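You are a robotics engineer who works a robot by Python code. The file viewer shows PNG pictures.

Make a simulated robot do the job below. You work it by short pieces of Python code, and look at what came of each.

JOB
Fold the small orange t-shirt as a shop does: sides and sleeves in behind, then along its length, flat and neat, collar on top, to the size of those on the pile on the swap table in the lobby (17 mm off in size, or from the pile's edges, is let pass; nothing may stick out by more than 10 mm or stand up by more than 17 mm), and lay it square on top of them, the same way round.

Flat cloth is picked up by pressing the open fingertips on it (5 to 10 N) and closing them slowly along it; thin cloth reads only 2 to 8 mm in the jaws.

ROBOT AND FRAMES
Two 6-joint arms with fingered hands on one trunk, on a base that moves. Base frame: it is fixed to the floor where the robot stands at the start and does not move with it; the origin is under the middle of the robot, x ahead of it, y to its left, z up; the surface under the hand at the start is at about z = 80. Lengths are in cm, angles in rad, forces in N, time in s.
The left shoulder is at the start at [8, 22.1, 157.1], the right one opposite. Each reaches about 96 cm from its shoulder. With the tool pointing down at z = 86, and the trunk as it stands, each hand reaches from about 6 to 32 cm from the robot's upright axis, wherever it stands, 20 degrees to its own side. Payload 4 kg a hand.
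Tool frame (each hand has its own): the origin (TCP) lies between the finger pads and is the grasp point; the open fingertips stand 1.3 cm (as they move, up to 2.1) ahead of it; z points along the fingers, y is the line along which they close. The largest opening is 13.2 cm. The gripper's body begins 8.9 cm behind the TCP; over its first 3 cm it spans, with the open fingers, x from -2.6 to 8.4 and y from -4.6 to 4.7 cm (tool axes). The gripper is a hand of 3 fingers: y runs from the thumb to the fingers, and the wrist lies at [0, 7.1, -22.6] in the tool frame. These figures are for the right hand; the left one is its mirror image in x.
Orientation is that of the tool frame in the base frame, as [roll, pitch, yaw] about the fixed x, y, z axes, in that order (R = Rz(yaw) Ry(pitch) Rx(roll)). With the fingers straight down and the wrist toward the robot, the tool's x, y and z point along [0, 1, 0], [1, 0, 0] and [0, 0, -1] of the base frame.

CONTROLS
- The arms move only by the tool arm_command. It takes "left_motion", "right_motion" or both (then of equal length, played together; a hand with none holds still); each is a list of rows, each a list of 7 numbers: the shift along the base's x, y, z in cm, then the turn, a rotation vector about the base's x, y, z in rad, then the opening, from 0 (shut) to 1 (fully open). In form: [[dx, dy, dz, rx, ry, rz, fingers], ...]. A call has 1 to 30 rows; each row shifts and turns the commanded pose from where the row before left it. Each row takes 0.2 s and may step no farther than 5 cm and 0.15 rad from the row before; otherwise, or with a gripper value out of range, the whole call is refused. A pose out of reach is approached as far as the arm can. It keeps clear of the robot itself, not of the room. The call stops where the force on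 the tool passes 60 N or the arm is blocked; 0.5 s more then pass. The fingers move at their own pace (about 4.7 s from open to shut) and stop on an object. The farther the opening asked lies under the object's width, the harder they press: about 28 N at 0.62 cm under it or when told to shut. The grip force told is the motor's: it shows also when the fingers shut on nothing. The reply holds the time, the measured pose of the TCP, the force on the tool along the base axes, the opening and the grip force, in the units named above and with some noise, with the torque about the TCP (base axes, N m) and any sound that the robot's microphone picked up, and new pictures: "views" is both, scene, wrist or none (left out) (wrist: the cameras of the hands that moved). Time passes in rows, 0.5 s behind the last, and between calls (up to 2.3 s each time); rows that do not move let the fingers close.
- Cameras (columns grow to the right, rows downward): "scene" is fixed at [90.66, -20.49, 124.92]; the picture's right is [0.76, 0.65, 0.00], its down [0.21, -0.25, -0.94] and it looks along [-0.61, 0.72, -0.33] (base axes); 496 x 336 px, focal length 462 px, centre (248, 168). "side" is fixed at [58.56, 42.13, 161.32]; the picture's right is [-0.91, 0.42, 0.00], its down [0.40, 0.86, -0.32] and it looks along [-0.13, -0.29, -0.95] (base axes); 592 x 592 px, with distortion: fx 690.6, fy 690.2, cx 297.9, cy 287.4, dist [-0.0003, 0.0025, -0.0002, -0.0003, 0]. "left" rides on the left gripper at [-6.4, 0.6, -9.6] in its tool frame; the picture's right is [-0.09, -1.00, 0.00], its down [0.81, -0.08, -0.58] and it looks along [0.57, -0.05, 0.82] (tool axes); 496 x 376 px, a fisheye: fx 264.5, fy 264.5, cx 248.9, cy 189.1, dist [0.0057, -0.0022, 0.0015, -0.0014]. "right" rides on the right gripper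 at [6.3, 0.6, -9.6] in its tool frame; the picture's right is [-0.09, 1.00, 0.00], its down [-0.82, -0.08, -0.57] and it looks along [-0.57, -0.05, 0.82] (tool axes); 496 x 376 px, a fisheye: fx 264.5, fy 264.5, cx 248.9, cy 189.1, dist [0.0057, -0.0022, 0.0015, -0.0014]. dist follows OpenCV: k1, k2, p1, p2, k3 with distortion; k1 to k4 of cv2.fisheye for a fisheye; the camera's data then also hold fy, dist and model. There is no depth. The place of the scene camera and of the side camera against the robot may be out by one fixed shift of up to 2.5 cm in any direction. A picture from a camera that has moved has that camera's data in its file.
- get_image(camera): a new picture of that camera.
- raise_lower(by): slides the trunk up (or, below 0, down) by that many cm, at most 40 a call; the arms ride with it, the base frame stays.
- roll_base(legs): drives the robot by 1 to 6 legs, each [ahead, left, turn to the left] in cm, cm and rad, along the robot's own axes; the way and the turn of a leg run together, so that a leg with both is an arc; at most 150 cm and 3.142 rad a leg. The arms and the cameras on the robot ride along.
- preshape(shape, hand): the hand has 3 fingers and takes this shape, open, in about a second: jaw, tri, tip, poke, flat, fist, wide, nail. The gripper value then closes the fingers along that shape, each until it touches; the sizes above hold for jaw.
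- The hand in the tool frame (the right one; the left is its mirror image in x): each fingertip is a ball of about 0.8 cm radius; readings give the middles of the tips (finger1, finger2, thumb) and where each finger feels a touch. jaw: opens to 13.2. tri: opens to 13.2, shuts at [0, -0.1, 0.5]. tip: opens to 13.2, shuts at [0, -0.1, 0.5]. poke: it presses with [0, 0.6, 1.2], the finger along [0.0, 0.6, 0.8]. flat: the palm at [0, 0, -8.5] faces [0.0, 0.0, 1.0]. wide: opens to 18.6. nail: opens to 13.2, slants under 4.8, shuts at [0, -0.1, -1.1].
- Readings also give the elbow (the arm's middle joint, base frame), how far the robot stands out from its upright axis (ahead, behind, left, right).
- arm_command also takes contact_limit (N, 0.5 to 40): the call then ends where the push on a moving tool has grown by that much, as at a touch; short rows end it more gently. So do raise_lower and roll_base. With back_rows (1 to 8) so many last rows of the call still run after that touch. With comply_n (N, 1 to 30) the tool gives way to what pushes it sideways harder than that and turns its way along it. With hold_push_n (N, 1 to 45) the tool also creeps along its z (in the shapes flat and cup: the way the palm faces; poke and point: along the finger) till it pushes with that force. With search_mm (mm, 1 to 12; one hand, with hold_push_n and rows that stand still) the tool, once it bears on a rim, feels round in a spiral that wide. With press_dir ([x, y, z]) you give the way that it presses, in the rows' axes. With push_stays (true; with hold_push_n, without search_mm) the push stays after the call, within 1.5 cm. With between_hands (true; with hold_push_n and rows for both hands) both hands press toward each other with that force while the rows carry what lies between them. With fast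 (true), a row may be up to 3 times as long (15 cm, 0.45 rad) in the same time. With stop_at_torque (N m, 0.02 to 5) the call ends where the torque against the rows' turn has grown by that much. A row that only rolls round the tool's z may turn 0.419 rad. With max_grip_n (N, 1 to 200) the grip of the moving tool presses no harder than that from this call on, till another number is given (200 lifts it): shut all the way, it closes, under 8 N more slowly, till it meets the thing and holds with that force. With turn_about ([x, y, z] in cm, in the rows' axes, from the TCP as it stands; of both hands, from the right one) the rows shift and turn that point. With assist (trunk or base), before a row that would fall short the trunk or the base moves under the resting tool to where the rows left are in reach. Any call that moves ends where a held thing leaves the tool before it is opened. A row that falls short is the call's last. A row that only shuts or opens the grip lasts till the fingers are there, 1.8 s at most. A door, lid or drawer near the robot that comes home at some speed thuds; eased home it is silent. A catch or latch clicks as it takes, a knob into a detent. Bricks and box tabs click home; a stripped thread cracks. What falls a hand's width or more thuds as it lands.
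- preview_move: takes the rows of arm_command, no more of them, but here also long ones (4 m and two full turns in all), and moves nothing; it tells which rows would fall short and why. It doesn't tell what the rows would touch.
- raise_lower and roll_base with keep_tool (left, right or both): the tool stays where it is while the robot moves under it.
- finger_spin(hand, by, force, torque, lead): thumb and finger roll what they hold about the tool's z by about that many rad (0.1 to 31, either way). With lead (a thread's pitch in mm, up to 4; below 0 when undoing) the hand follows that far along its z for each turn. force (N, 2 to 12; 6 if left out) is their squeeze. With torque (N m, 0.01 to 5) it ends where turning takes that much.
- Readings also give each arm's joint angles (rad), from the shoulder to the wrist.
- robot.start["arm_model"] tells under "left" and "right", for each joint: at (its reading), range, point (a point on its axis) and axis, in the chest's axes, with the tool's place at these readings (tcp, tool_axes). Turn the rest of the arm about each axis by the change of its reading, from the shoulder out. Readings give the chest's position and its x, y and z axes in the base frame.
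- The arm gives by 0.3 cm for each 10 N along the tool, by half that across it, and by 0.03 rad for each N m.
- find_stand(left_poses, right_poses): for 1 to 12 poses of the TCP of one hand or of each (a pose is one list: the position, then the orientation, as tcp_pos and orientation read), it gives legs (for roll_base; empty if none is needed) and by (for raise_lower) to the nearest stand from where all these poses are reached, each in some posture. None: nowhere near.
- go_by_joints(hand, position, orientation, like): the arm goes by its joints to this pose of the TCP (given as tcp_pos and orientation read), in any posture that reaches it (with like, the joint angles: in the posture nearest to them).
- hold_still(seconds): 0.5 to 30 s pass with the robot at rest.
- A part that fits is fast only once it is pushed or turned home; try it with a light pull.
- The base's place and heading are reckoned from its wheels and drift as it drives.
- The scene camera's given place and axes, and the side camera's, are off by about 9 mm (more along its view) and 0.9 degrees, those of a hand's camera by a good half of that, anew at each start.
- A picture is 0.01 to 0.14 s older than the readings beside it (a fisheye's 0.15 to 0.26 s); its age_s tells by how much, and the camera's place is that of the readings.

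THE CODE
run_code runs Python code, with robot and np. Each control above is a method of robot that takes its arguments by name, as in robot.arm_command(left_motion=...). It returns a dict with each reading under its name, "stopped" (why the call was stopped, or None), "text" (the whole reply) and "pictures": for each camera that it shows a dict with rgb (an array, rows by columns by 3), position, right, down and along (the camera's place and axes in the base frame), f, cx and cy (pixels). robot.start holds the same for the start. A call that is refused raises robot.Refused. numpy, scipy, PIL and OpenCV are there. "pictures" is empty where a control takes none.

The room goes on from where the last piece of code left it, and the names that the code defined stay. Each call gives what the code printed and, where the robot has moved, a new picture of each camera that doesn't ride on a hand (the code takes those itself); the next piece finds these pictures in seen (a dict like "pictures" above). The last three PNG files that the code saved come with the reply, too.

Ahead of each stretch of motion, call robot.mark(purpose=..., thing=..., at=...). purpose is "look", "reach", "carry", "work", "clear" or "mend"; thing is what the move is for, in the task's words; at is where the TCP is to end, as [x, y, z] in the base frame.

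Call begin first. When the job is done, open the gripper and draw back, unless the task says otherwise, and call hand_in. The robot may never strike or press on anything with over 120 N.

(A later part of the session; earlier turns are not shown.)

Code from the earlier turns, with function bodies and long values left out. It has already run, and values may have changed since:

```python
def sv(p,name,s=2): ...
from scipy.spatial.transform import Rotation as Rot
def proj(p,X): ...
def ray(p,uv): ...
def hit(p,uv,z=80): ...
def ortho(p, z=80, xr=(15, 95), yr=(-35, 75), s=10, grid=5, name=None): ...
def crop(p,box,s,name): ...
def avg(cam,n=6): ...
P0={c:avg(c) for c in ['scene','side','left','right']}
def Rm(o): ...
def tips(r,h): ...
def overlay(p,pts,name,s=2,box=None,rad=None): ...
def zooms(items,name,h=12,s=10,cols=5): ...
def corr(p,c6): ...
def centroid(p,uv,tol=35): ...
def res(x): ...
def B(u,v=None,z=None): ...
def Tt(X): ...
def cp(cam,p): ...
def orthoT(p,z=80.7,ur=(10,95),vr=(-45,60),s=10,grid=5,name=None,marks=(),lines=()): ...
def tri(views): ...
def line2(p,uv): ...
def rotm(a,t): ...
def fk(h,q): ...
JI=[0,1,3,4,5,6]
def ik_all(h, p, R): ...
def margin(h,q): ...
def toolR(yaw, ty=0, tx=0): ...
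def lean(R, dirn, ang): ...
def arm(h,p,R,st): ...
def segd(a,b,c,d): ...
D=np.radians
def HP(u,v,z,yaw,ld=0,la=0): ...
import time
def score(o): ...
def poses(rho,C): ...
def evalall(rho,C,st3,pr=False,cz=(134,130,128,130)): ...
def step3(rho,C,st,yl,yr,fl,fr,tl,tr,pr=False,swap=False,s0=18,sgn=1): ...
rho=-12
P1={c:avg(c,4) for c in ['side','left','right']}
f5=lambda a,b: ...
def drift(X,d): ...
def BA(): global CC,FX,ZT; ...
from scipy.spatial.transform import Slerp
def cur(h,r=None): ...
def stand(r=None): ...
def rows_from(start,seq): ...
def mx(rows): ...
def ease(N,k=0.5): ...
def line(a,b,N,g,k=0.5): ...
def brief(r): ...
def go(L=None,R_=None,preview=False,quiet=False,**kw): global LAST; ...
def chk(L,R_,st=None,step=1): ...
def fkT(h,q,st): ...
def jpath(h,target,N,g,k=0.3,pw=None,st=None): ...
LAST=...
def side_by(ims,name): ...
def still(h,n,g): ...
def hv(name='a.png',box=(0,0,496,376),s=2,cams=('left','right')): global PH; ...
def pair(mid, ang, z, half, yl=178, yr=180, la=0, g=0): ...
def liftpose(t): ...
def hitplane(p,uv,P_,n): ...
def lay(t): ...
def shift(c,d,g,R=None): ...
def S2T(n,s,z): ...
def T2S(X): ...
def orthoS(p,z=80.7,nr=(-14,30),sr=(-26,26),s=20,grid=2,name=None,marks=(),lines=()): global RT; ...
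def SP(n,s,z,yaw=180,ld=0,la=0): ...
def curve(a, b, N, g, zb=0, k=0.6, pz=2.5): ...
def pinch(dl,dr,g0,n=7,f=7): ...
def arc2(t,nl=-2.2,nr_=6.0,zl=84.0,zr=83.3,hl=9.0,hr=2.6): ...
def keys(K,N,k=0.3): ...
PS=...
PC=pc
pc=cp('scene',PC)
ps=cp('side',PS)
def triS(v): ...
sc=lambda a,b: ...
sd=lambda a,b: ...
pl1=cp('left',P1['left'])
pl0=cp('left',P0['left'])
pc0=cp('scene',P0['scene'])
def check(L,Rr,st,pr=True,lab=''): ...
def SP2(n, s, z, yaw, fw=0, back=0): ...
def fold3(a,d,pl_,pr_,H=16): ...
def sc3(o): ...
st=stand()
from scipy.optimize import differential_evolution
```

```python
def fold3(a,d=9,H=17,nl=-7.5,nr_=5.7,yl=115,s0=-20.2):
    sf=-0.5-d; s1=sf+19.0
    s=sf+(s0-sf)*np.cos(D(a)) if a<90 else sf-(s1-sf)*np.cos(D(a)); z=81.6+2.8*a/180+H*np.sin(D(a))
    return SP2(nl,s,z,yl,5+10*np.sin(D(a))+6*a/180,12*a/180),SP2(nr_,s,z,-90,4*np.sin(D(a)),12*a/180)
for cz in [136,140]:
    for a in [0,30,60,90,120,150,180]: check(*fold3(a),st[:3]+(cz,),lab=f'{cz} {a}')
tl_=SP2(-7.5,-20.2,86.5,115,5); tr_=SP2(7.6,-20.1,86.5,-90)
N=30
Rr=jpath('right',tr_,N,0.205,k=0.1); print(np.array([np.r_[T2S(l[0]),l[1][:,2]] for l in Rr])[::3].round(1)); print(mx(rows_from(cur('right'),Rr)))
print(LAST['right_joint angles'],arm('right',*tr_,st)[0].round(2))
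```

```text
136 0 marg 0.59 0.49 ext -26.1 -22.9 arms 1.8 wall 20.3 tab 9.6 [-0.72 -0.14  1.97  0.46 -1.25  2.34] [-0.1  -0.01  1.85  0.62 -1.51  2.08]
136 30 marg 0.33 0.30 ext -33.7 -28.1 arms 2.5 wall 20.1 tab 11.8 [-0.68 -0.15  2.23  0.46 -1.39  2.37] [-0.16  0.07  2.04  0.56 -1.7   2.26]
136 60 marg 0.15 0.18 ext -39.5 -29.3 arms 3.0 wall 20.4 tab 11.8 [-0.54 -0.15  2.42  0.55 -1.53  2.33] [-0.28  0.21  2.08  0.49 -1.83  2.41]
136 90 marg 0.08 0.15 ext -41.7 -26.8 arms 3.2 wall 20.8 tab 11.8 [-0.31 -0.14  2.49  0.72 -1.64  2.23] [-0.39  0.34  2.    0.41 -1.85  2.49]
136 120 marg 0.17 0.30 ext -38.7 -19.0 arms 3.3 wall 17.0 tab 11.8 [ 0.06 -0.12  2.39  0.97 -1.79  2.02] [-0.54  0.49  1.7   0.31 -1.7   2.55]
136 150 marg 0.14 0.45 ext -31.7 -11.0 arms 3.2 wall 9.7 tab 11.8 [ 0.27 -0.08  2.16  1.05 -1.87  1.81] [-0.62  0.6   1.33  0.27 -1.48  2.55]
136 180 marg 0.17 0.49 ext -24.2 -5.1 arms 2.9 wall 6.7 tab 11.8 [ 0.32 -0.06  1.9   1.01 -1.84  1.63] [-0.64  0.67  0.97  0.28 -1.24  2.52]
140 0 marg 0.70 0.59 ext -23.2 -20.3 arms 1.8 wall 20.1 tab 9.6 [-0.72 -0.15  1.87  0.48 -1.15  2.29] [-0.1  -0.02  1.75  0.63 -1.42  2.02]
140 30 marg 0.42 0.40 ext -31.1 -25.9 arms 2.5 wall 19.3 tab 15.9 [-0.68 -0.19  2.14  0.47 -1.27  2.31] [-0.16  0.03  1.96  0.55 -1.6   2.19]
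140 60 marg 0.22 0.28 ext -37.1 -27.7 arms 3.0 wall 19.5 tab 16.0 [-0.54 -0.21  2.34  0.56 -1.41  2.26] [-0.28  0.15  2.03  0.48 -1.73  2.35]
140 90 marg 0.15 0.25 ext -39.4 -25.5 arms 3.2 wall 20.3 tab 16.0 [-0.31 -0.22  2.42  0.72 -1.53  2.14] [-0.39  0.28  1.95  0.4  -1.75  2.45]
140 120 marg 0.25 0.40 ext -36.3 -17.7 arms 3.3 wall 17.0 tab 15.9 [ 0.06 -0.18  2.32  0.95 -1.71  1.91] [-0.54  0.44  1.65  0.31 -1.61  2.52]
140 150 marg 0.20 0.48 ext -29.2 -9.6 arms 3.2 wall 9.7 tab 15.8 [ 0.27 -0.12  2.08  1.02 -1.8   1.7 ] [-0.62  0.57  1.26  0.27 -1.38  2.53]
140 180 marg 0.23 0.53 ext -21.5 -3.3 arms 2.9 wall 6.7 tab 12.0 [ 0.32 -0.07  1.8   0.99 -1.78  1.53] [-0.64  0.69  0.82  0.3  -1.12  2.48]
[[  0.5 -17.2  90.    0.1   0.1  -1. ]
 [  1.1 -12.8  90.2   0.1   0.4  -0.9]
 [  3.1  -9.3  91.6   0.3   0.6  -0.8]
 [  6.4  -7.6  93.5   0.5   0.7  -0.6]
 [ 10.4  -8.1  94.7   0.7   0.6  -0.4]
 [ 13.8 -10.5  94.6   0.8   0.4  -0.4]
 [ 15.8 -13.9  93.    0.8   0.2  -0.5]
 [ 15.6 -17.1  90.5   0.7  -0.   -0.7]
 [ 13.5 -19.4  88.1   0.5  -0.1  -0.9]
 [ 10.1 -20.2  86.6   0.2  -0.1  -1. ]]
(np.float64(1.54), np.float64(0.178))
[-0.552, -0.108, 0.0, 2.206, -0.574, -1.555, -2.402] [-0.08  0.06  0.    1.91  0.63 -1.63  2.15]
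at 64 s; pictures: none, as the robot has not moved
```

```python
robot.mark(purpose='reach',thing='orange t-shirt, both hem corners',at=list(B(S2T(5.7,-20.1,82))))
r=robot.raise_lower(by=4); LAST=r; st=stand(); print(st)
tl_=SP2(-7.5,-20.2,85.2,115,5); tr_=SP2(7.6,-20.1,85.2,-90)
N=38
Rall=jpath('right',tr_,N,0.205,k=0.05)
l0=cur('left'); sl=Slerp([0,1],Rot.from_matrix([l0[1],tl_[1]])); Lall=[]
for t in ease(N,0.3):
    w=t**1.3; p=l0[0]+(tl_[0]-l0[0])*w; p[2]=l0[0][2]+(tl_[0][2]-l0[0][2])*t**1.6
    Lall.append((p,sl(min(1,t)).as_matrix(),0.205))
chk(Lall,Rall); print(np.array([T2S(l[0]) for l in Rall])[::4].round(1))
pv=go(Lall[:28],Rall[:28],preview=True)
F=[fold3(a) for a in range(0,181,15)]
pv=go(Lall[1::3]+[f[0]+(0,) for f in F],Rall[1::3]+[f[1]+(0,) for f in F],preview=True)
```

```text
(np.float64(-0.16669829510468248), np.float64(0.007158582892641249), np.float64(0.13141505560103695), np.float64(140.04999999999998))
marg [0.31 0.39] ext [-25.8 -21.3] arms/wall/tab [ 3.6 12.8 13.2]
[[  0.5 -17.5  93.9]
 [  1.1 -12.7  93.5]
 [  3.2  -9.1  94.4]
 [  6.6  -7.5  95.6]
 [ 10.7  -8.1  96.2]
 [ 14.1 -10.7  95.3]
 [ 15.8 -14.3  93. ]
 [ 15.3 -17.6  89.8]
 [ 12.6 -19.8  86.9]
 [  8.6 -20.2  85.3]]
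{'left_motion': (np.float64(1.15), np.float64(0.035)), 'right_motion': (np.float64(1.28), np.float64(0.137))}
every row is in reach
left fingertips at the last pose, as now bent (base frame): [[31.7, 21.7, 87.8], [30.2, 19.8, 87.7], [33.8, 18.2, 88.1]]
right fingertips at the last pose, as now bent (base frame): [[58.2, 17.7, 92.0], [57.8, 15.6, 90.8], [55.2, 18.2, 89.3]]
{'left_motion': (np.float64(4.93), np.float64(0.104)), 'right_motion': (np.float64(4.93), np.float64(0.411))}
every row is in reach
left fingertips at the last pose, as now bent (base frame): [[29.3, 41.7, 83.5], [27.4, 40.2, 83.4], [30.4, 37.9, 84.6]]
right fingertips at the last pose, as now bent (base frame): [[43.7, 40.0, 84.3], [41.4, 39.7, 84.3], [42.0, 43.5, 83.7]]
at 66 s; pictures: scene, side
```

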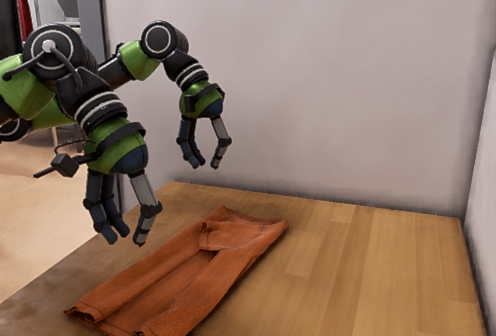

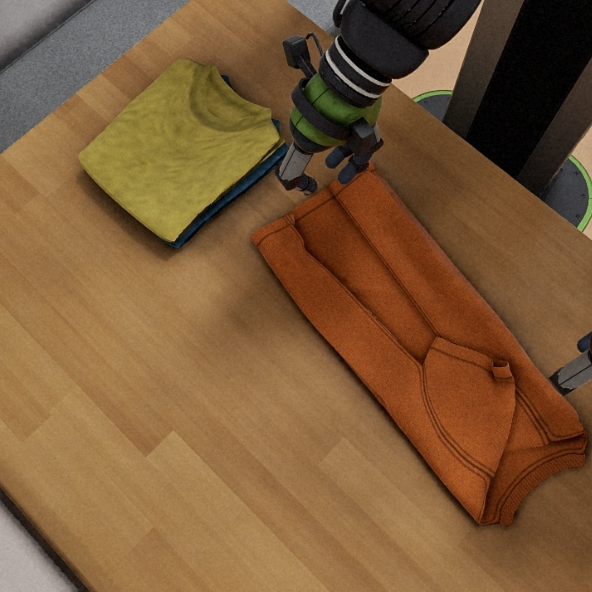

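```python
go(Lall[:26],Rall[:26],quiet=True); print(LAST['stopped'])
if LAST['stopped'] is None:
    go(Lall[26:],Rall[26:]); hv()
    tl=[T2S(Tt(t))[:2] for t in tips(LAST,'left')]; tr=[T2S(Tt(t))[:2] for t in tips(LAST,'right')]; print(np.round(tl,1),np.round(tr,1))
    side_by([orthoS(cp('left',PH['left']),z=81.2,nr=(-13,12),sr=(-27,-9),s=30,grid=1,marks=tl),orthoS(cp('right',PH['right']),z=81.2,nr=(-13,12),sr=(-27,-9),s=30,grid=1,marks=tr)],'b.png')
```

```text
None
t=74.4 stopped=None
 left: [35.42 -2.69 85.23] yaw 103 z [ 0.08 -0.02 -1.  ] F [-2.2 -0.2 -1.7] gap 2.5 grip 0.1 tips [[-1.16, 2.19, 0.6], [1.19, 2.07, 0.58], [-0.05, -2.35, 0.36]]
 right: [50.3  -5.72 85.27] yaw -102 z [ 0.01 -0.   -1.  ] F [-0.2 -0.2 -0.3] gap 2.73 grip 0.1 tips [[1.19, 2.23, 0.46], [-1.13, 2.23, 0.48], [-0.03, -2.16, 0.46]]
 chest z 140.05
 left joints allow a turn about the tool's z of: [1.222, -0.524]
 right joints allow a turn about the tool's z of: [0.873, -0.698]
[[ -7.4 -17.7]
 [ -9.5 -18.8]
 [ -6.5 -22.3]] [[  8.8 -22.3]
 [  6.5 -22.3]
 [  7.6 -17.9]]
at 74 s; pictures: scene, side, a.png, b.png
```

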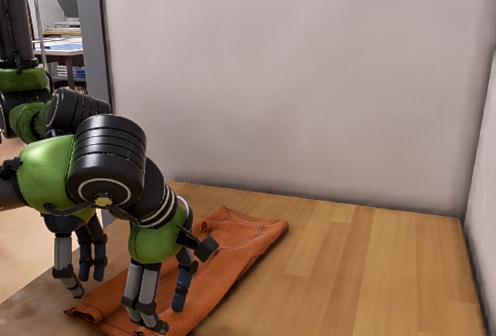

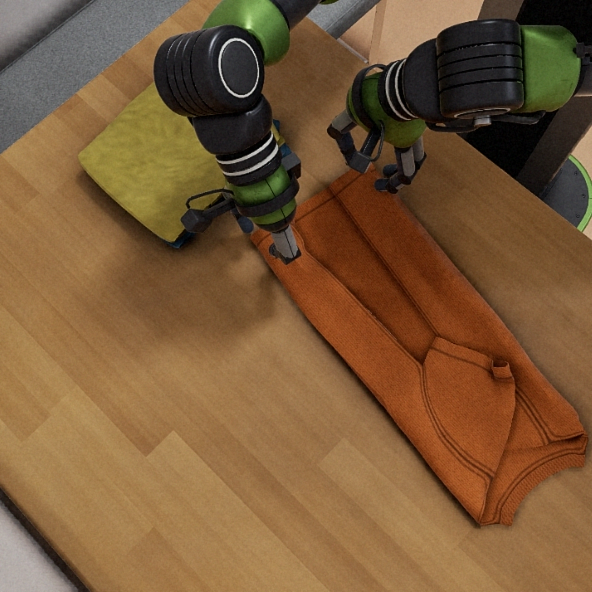

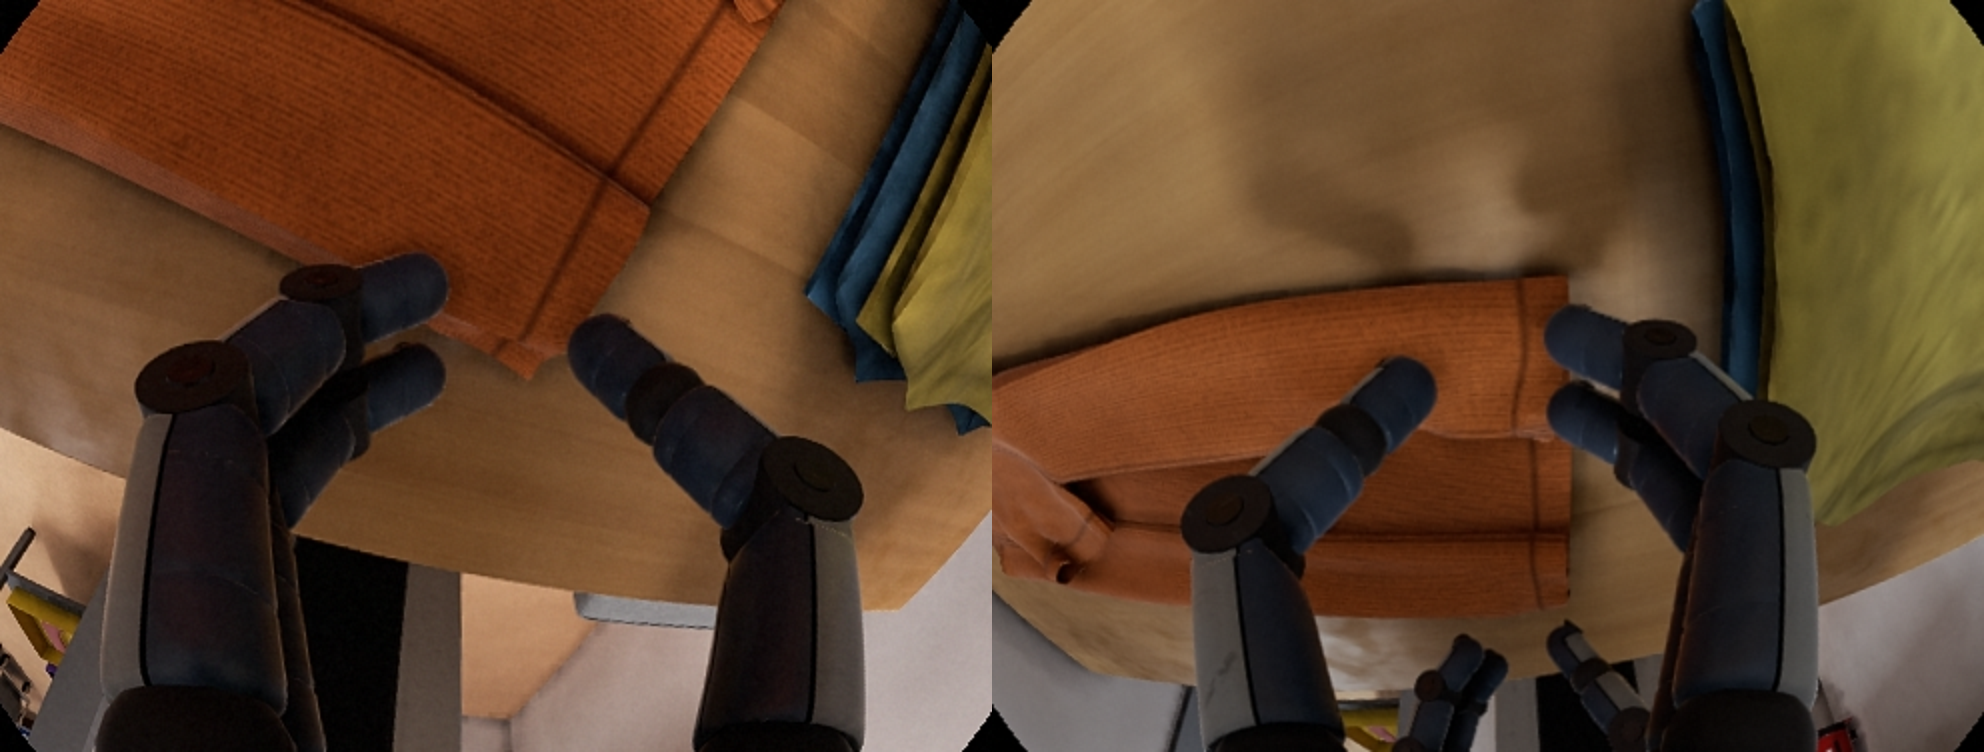

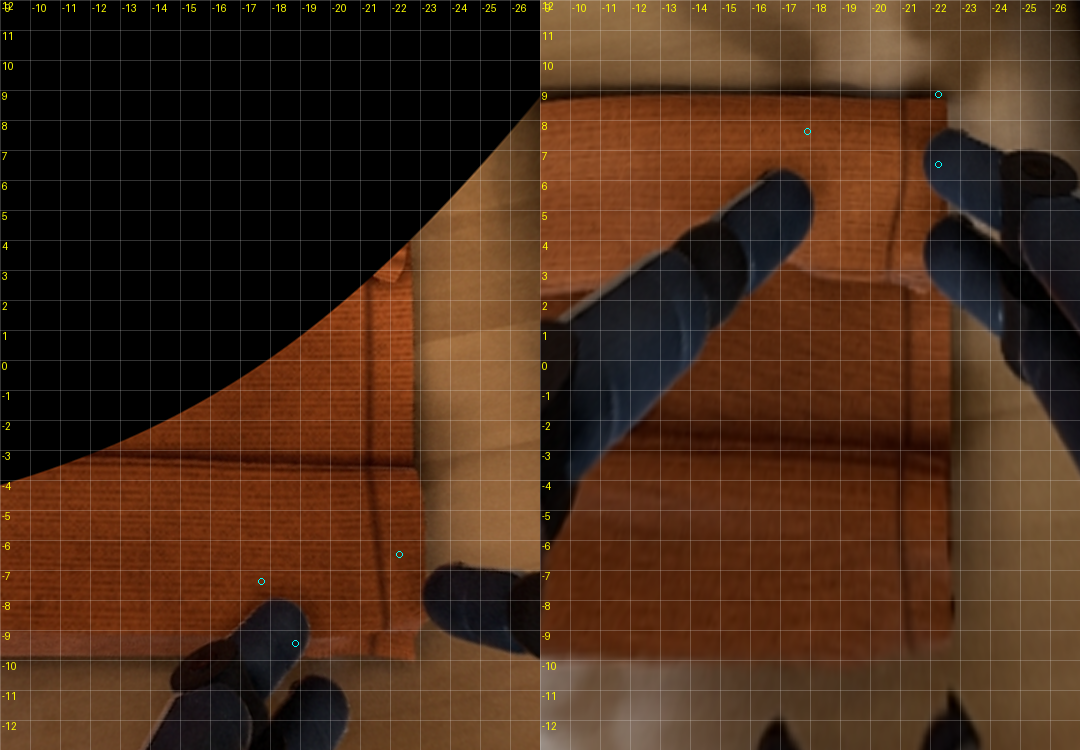

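```python
print(T2S(cur('left')[0]).round(2),T2S(cur('right')[0]).round(2),LAST['time'])
KL=[(-7.4,-20.25,84.6),(-7.2,-20.3,83.9),(-7.1,-20.35,83.4),(-7.0,-20.4,83.0),(-7.0,-20.4,82.7),(-7.0,-20.4,82.5)]
KR=[(7.6,-20.1,84.5),(7.4,-20.1,83.8),(6.9,-20.1,83.3),(6.3,-20.1,83.0),(5.8,-20.1,82.8),(5.6,-20.1,82.6)]
L=[SP2(n,s,z,113,4)+(0.205,) for n,s,z in KL]; Rr=[SP2(n,s,z,-90)+(0.205,) for n,s,z in KR]
chk(L,Rr); go(L,Rr,quiet=True)
go(still('left',6,0.205),still('right',6,0.205),hold_push_n=7)
hv(); PS=avg('side',3); orthoS(cp('side',PS),z=81,name='b.png')
```

```text
[ -7.55 -20.2   85.23] [  7.64 -20.07  85.27] 74.4
marg [0.63 0.51] ext [-23.2 -20.6] arms/wall/tab [ 0.8 20.6 10.6]
t=77.8 stopped=None
 left: [36.03 -3.08 81.81] yaw 101 z [ 0.07 -0.02 -1.  ] F [-2.6  1.   5.9] gap 2.71 grip 0.0 tips [[-1.22, 2.26, 0.48], [1.2, 2.3, 0.53], [-0.05, -2.35, 0.36]]
 right: [48.28 -5.29 81.78] yaw -102 z [-0. -0. -1.] F [ 0.  -1.1  6.8] gap 2.6 grip 0.0 tips [[1.19, 2.04, 0.5], [-1.23, 2.06, 0.59], [-0.03, -2.16, 0.46]]
 chest z 140.06
 left_mean force: [-2.67, -0.69, 3.47]
 right_mean force: [0.19, -0.06, 3.28]
 left joints allow a turn about the tool's z of: [1.222, -0.524]
 right joints allow a turn about the tool's z of: [0.873, -0.873]
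at 78 s; pictures: scene, side, a.png, b.png
```

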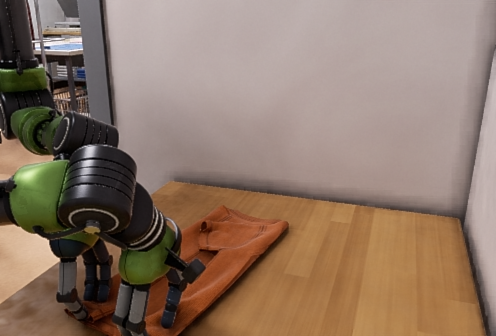

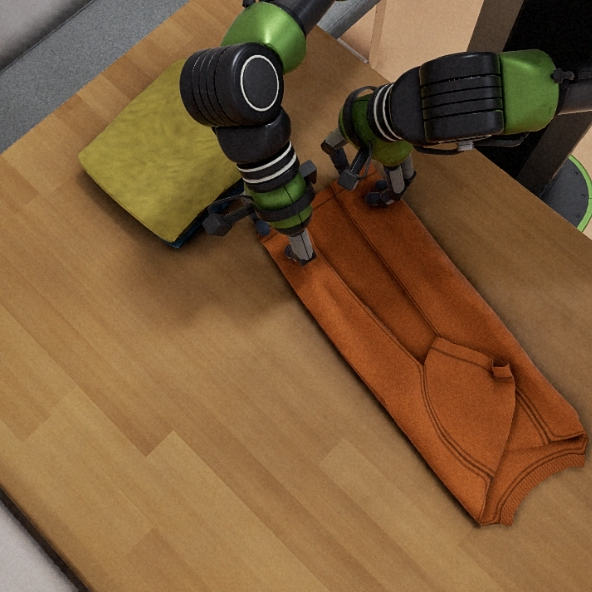

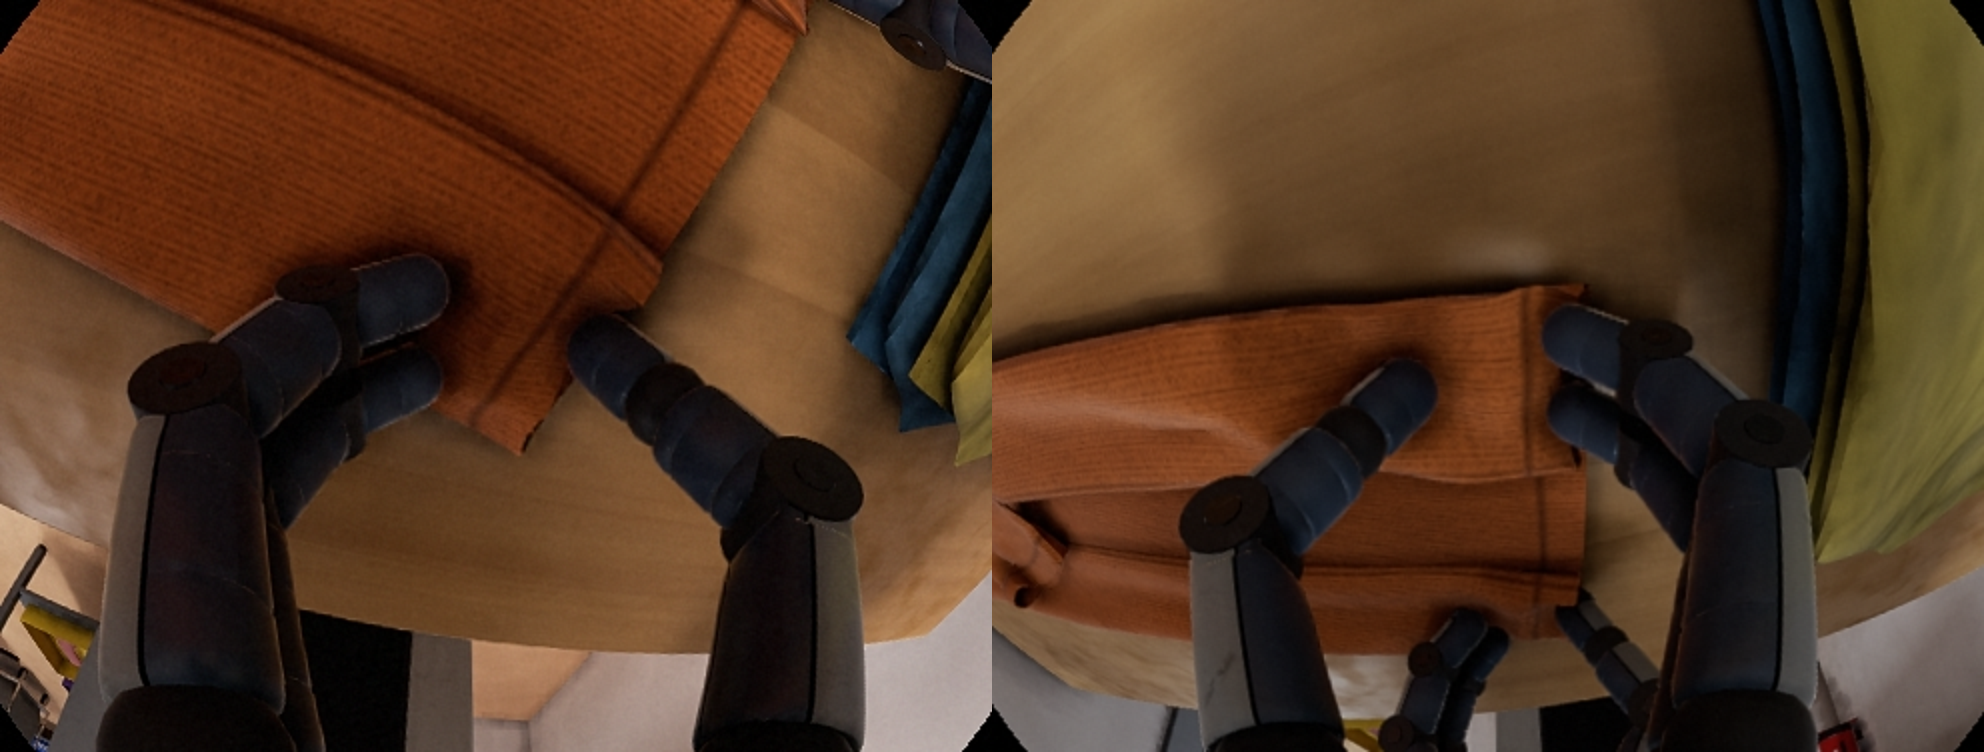

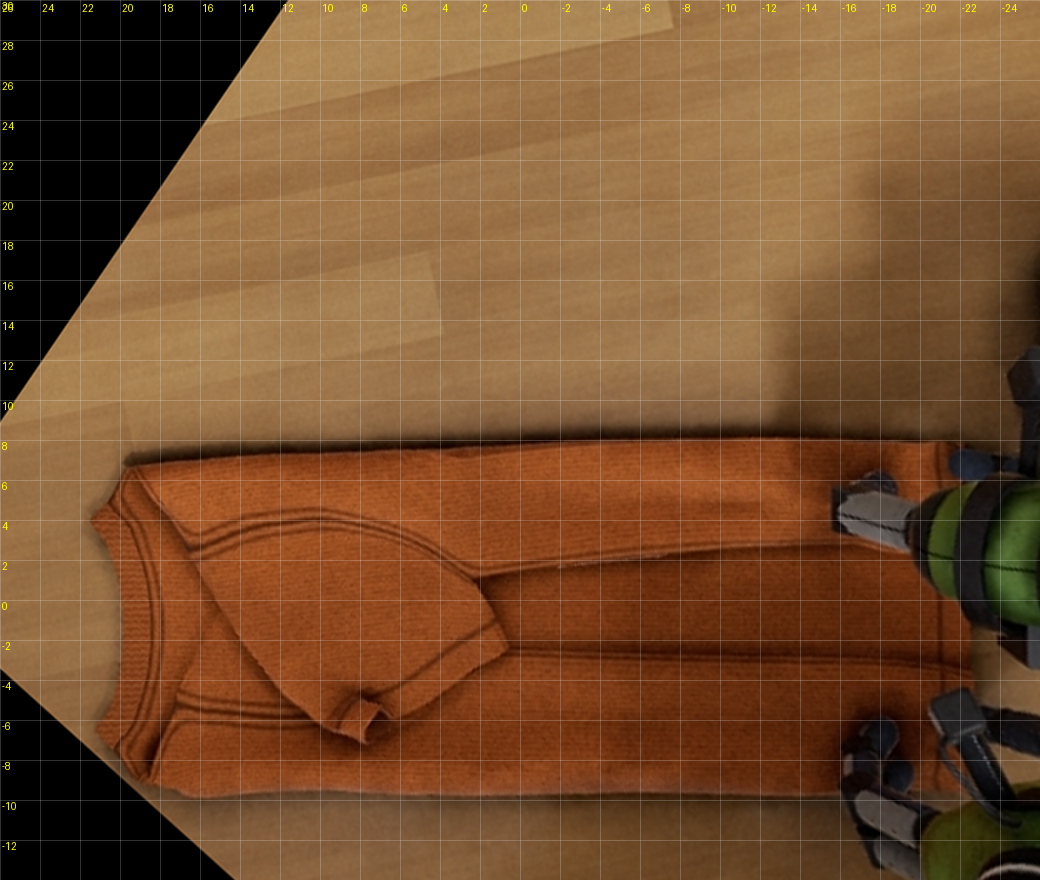

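```python
def pinch(dl,dr,g0,n=7,f=7,**kw):
    gs=np.linspace(g0,0,n+1)[1:]; out=[]
    for h,d in(('left',dl),('right',dr)):
        if d is None: out.append(None); continue
        c=cur(h); seq=[shift(c,np.array(d)*min(1,(i+1)/n),g) for i,g in enumerate(gs)]; out.append(seq+[seq[-1]]*2)
    return go(out[0],out[1],hold_push_n=f,**kw)
pinch(np.zeros(3),np.zeros(3),0.205,max_grip_n=14); hv()
PS=avg('side',3); orthoS(cp('side',PS),z=81,name='b.png')
```

```text
t=81.2 stopped=None
 left: [36.05 -3.03 81.52] yaw 101 z [ 0.07 -0.02 -1.  ] F [-2.8  1.4  7.4] gap 1.01 grip 13.8 tips [[-1.21, 0.93, 0.32], [1.25, 0.9, 0.31], [0.01, -0.71, 0.09]]
 right: [48.3  -5.26 81.55] yaw -102 z [-0.   -0.01 -1.  ] F [-0.1  0.   6.7] gap 0.99 grip 13.7 tips [[1.2, 0.94, 0.36], [-1.22, 1.07, 0.45], [-0.03, -0.94, 0.2]]
 chest z 140.06
 left_mean force: [-2.78, -0.36, 5.58]
 right_mean force: [-0.15, -0.03, 6.05]
 left joints allow a turn about the tool's z of: [1.396, -0.524]
 right joints allow a turn about the tool's z of: [0.873, -0.873]
at 81 s; pictures: scene, side, a.png, b.png
```

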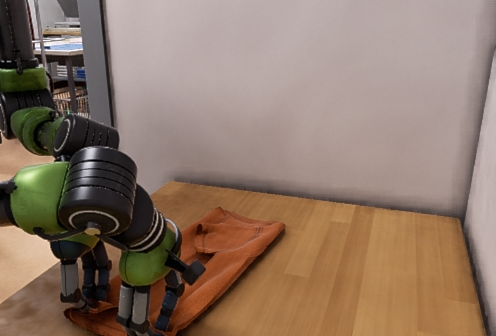

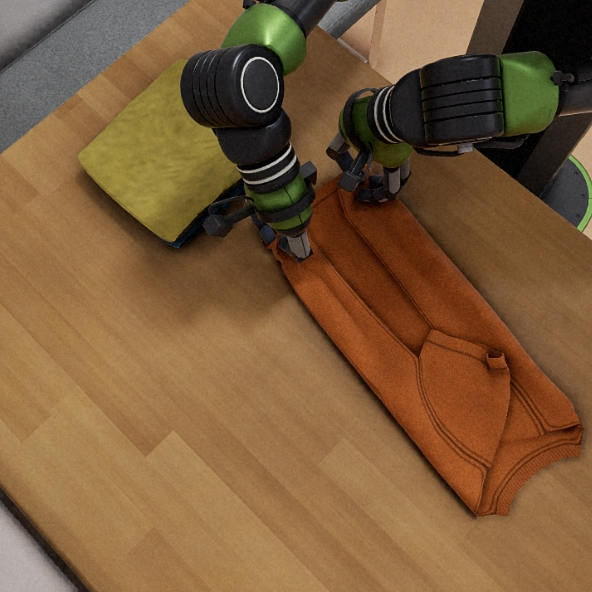

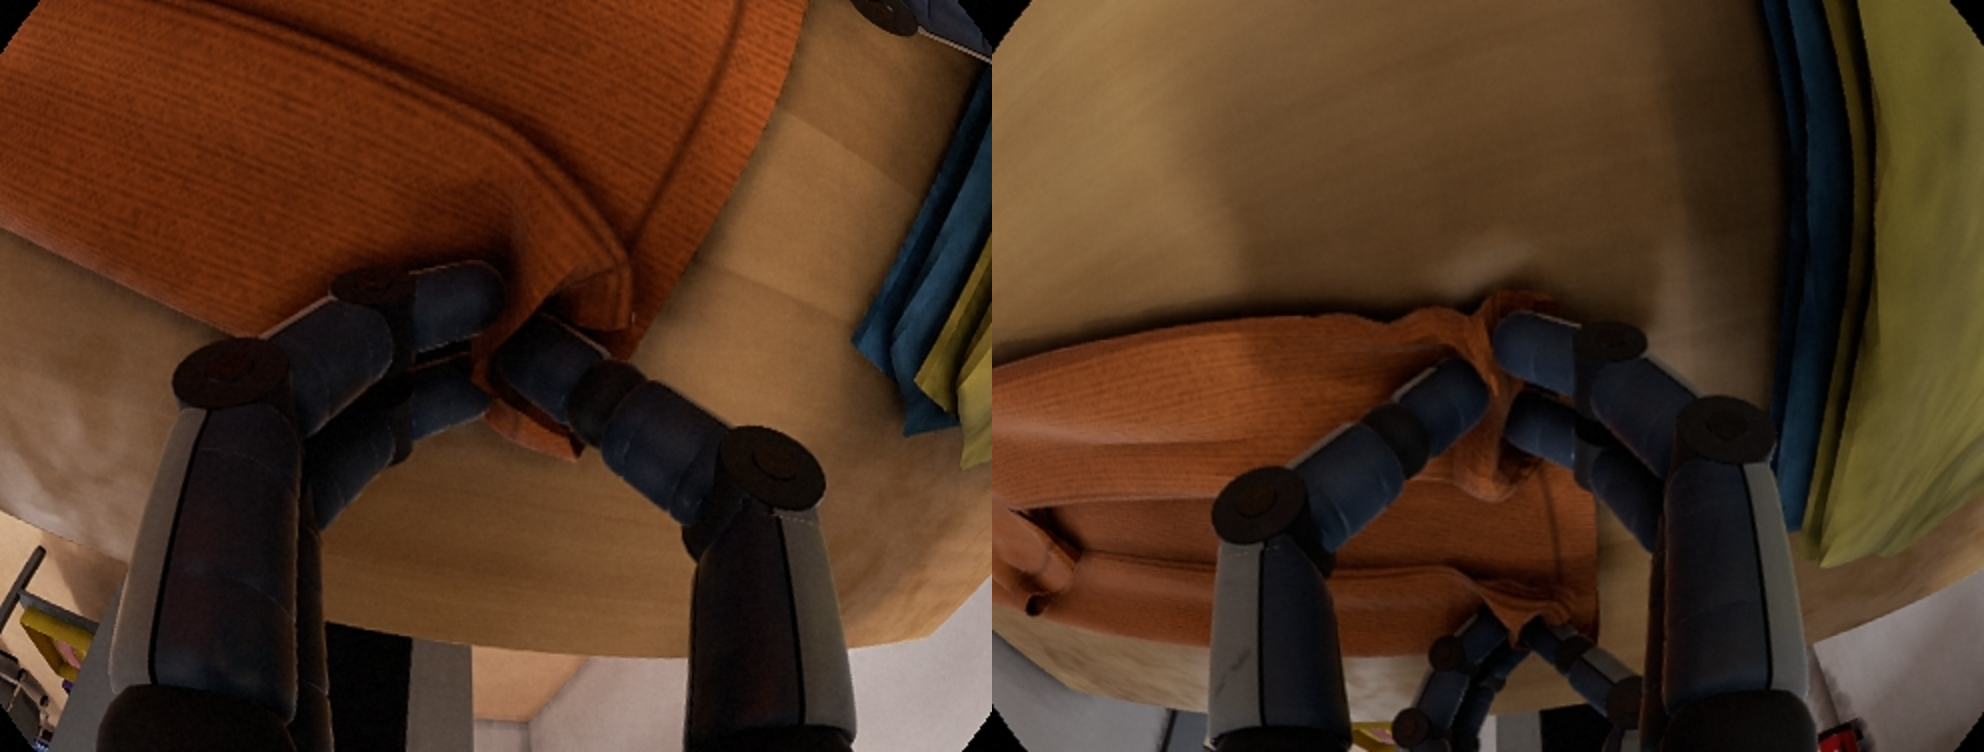

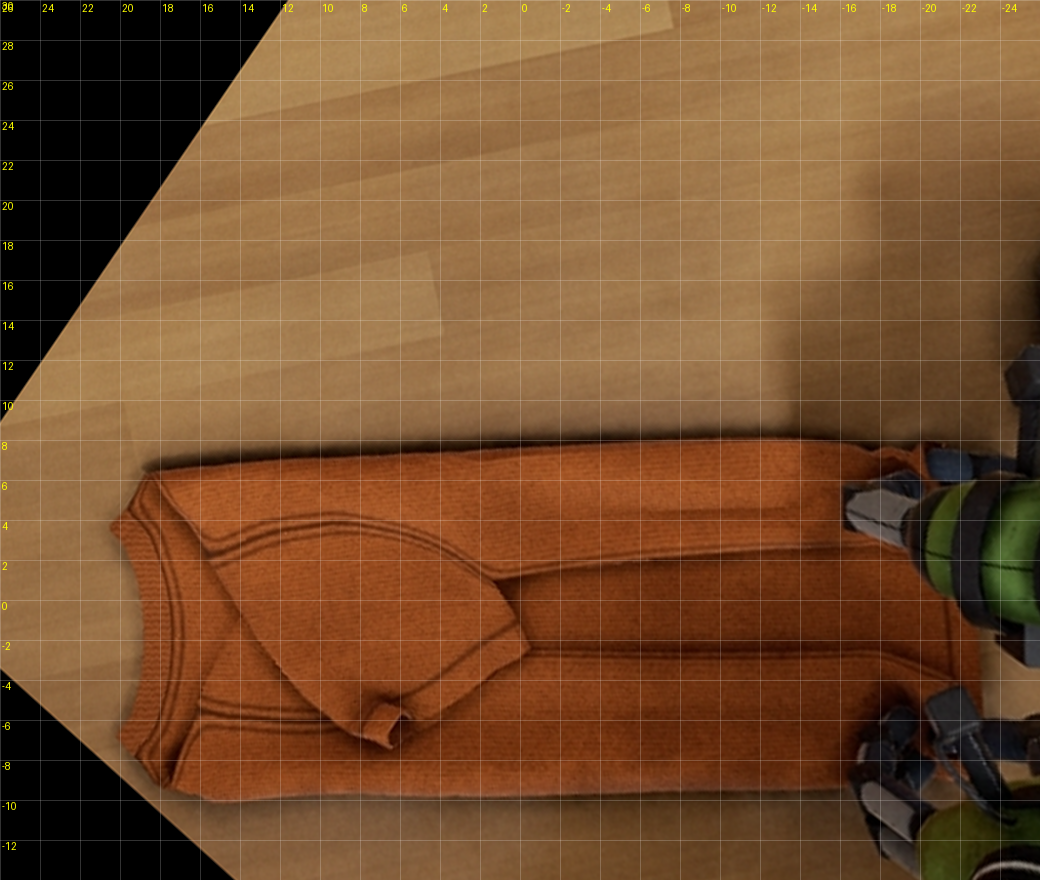

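```python
robot.mark(purpose='work',thing='orange t-shirt: fold along its length, hem to collar',at=list(B(S2T(5.6,9,84.4))))
l0=T2S(cur('left')[0]); r0=T2S(cur('right')[0]); print(l0,r0)
def f3(s,z,fl,fr,bk,dn=0,ds=0):
    return SP2(l0[1-1]+dn-0.05,s+l0[1]-r0[1]+ds,z,113,fl,bk)+(0,),SP2(r0[0]+dn+0.05,s-ds,z,-90,fr,bk)+(0,)
K=keys([(r0[1],81.55,4,0,0),(-19.6,86,7,1,0),(-17.8,91,10,2,1),(-14.5,96,13,3,3),(-9.5,99.5,14,4,6)],18,0.6)
S=[f3(*k) for k in K]; L=[s[0] for s in S]; Rr=[s[1] for s in S]
chk(L,Rr); pv=go(L,Rr,preview=True)
if 'every row' in pv['text']:
    go(L,Rr); hv(); PS=avg('side',3); orthoS(cp('side',PS),z=81,name='b.png')
```

```text
[ -6.86036099 -20.39710983  81.52      ] [  5.59010181 -20.03867403  81.55      ]
marg [0.21 0.27] ext [-22.8 -20.4] arms/wall/tab [ 0.7 20.  10.1]
{'left_motion': (np.float64(1.8), np.float64(0.02)), 'right_motion': (np.float64(1.8), np.float64(0.012))}
every row is in reach
left fingertips at the last pose, as now bent (base frame): [[33.5, 22.0, 99.0], [31.6, 20.7, 98.5], [33.3, 20.0, 99.2]]
right fingertips at the last pose, as now bent (base frame): [[46.6, 22.3, 99.0], [44.3, 21.8, 98.9], [45.1, 23.8, 98.9]]
t=85.4 stopped=None
 left: [38.22  7.35 99.18] yaw 101 z [ 0.22 -0.14 -0.97] F [-3.1 -1.1 -1.6] gap 0.78 grip 14.3 tips [[-1.21, 0.93, 0.32], [1.25, 0.9, 0.31], [0.0, -0.65, 0.13]]
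 right: [50.52  4.97 99.22] yaw -102 z [ 0.04 -0.11 -0.99] F [-0.2 -0.9 -0.4] gap 0.97 grip 14.5 tips [[1.2, 0.94, 0.36], [-1.16, 0.88, 0.42], [-0.03, -0.94, 0.2]]
 chest z 140.05
 left joints allow a turn about the tool's z of: [0.524, -0.698]
 right joints allow a turn about the tool's z of: [0.524, -0.524]
at 86 s; pictures: scene, side, a.png, b.png
```

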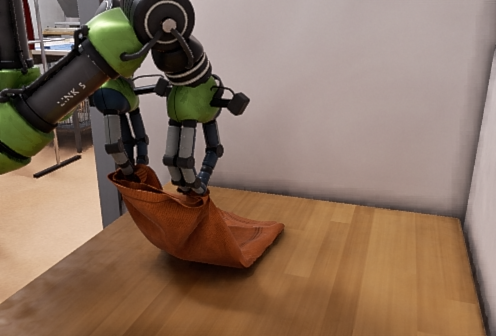

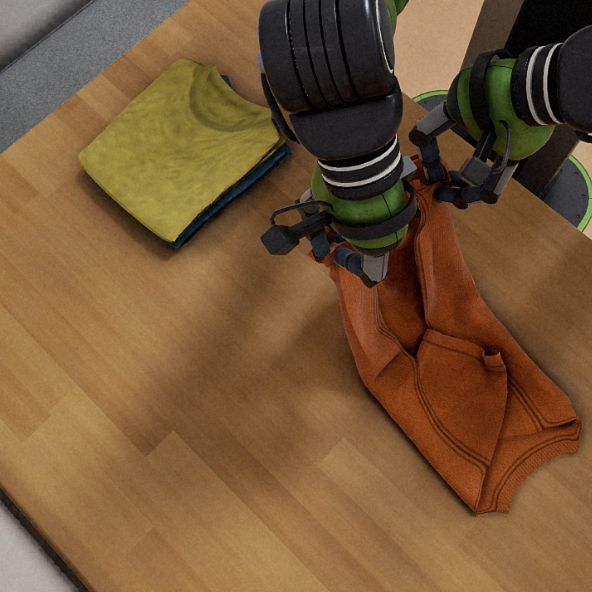

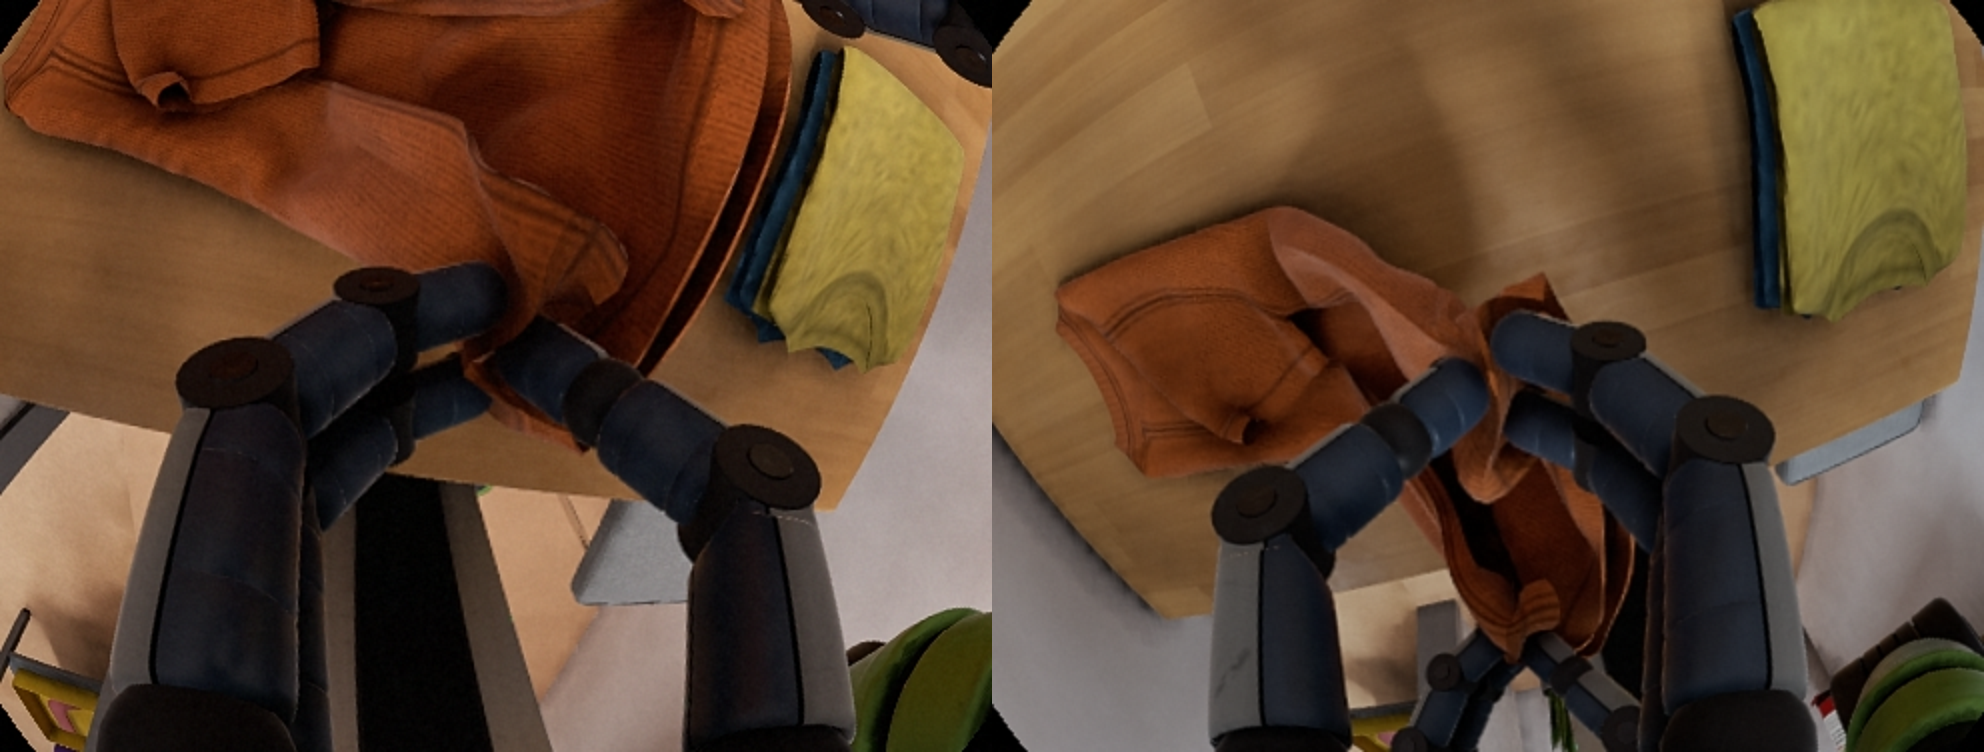

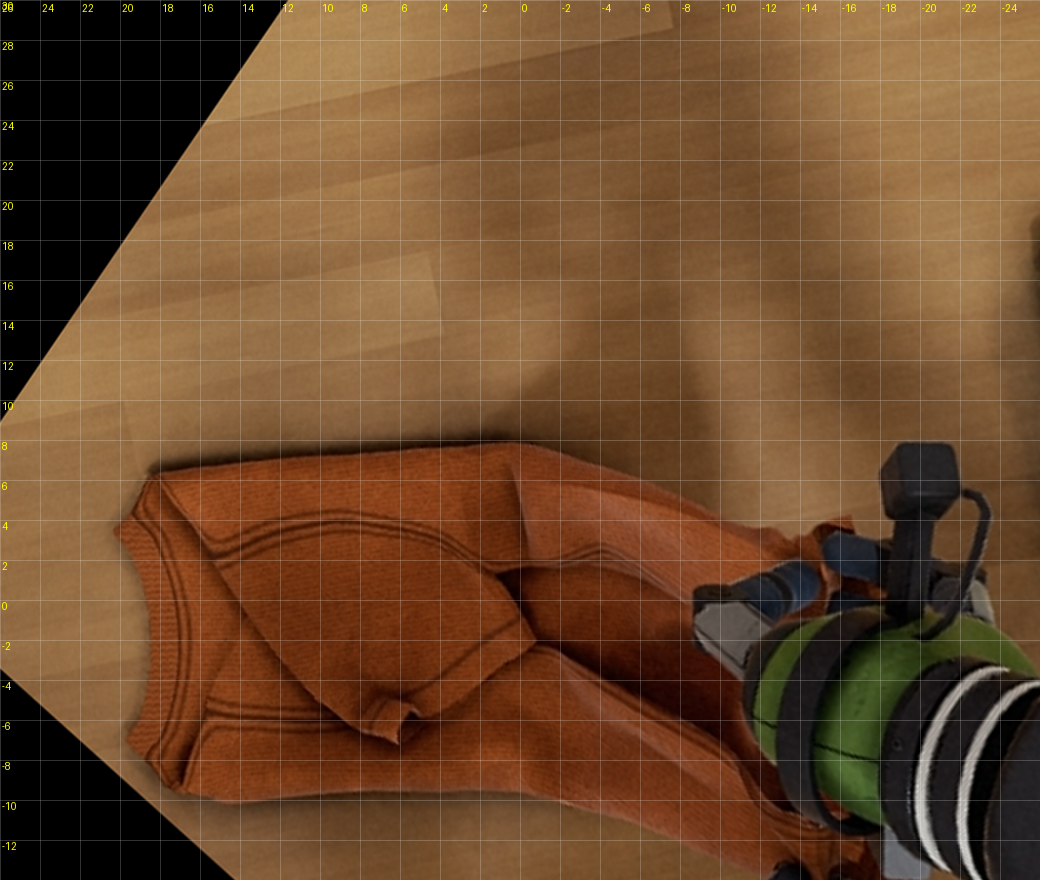

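```python
PC=avg('scene',6); crop(PC,(95,140,295,280),6,'a.png')
def gam(p,g=0.6):
    q=dict(p); q['rgb']=(255*(p['rgb']/255.)**g).astype(np.uint8); return q
crop(gam(PH['left']),(170,0,420,260),4,'b.png'); crop(gam(PH['right']),(130,90,350,360),4,'c.png')
```

```text
at 86 s; pictures: a.png, b.png, c.png
```

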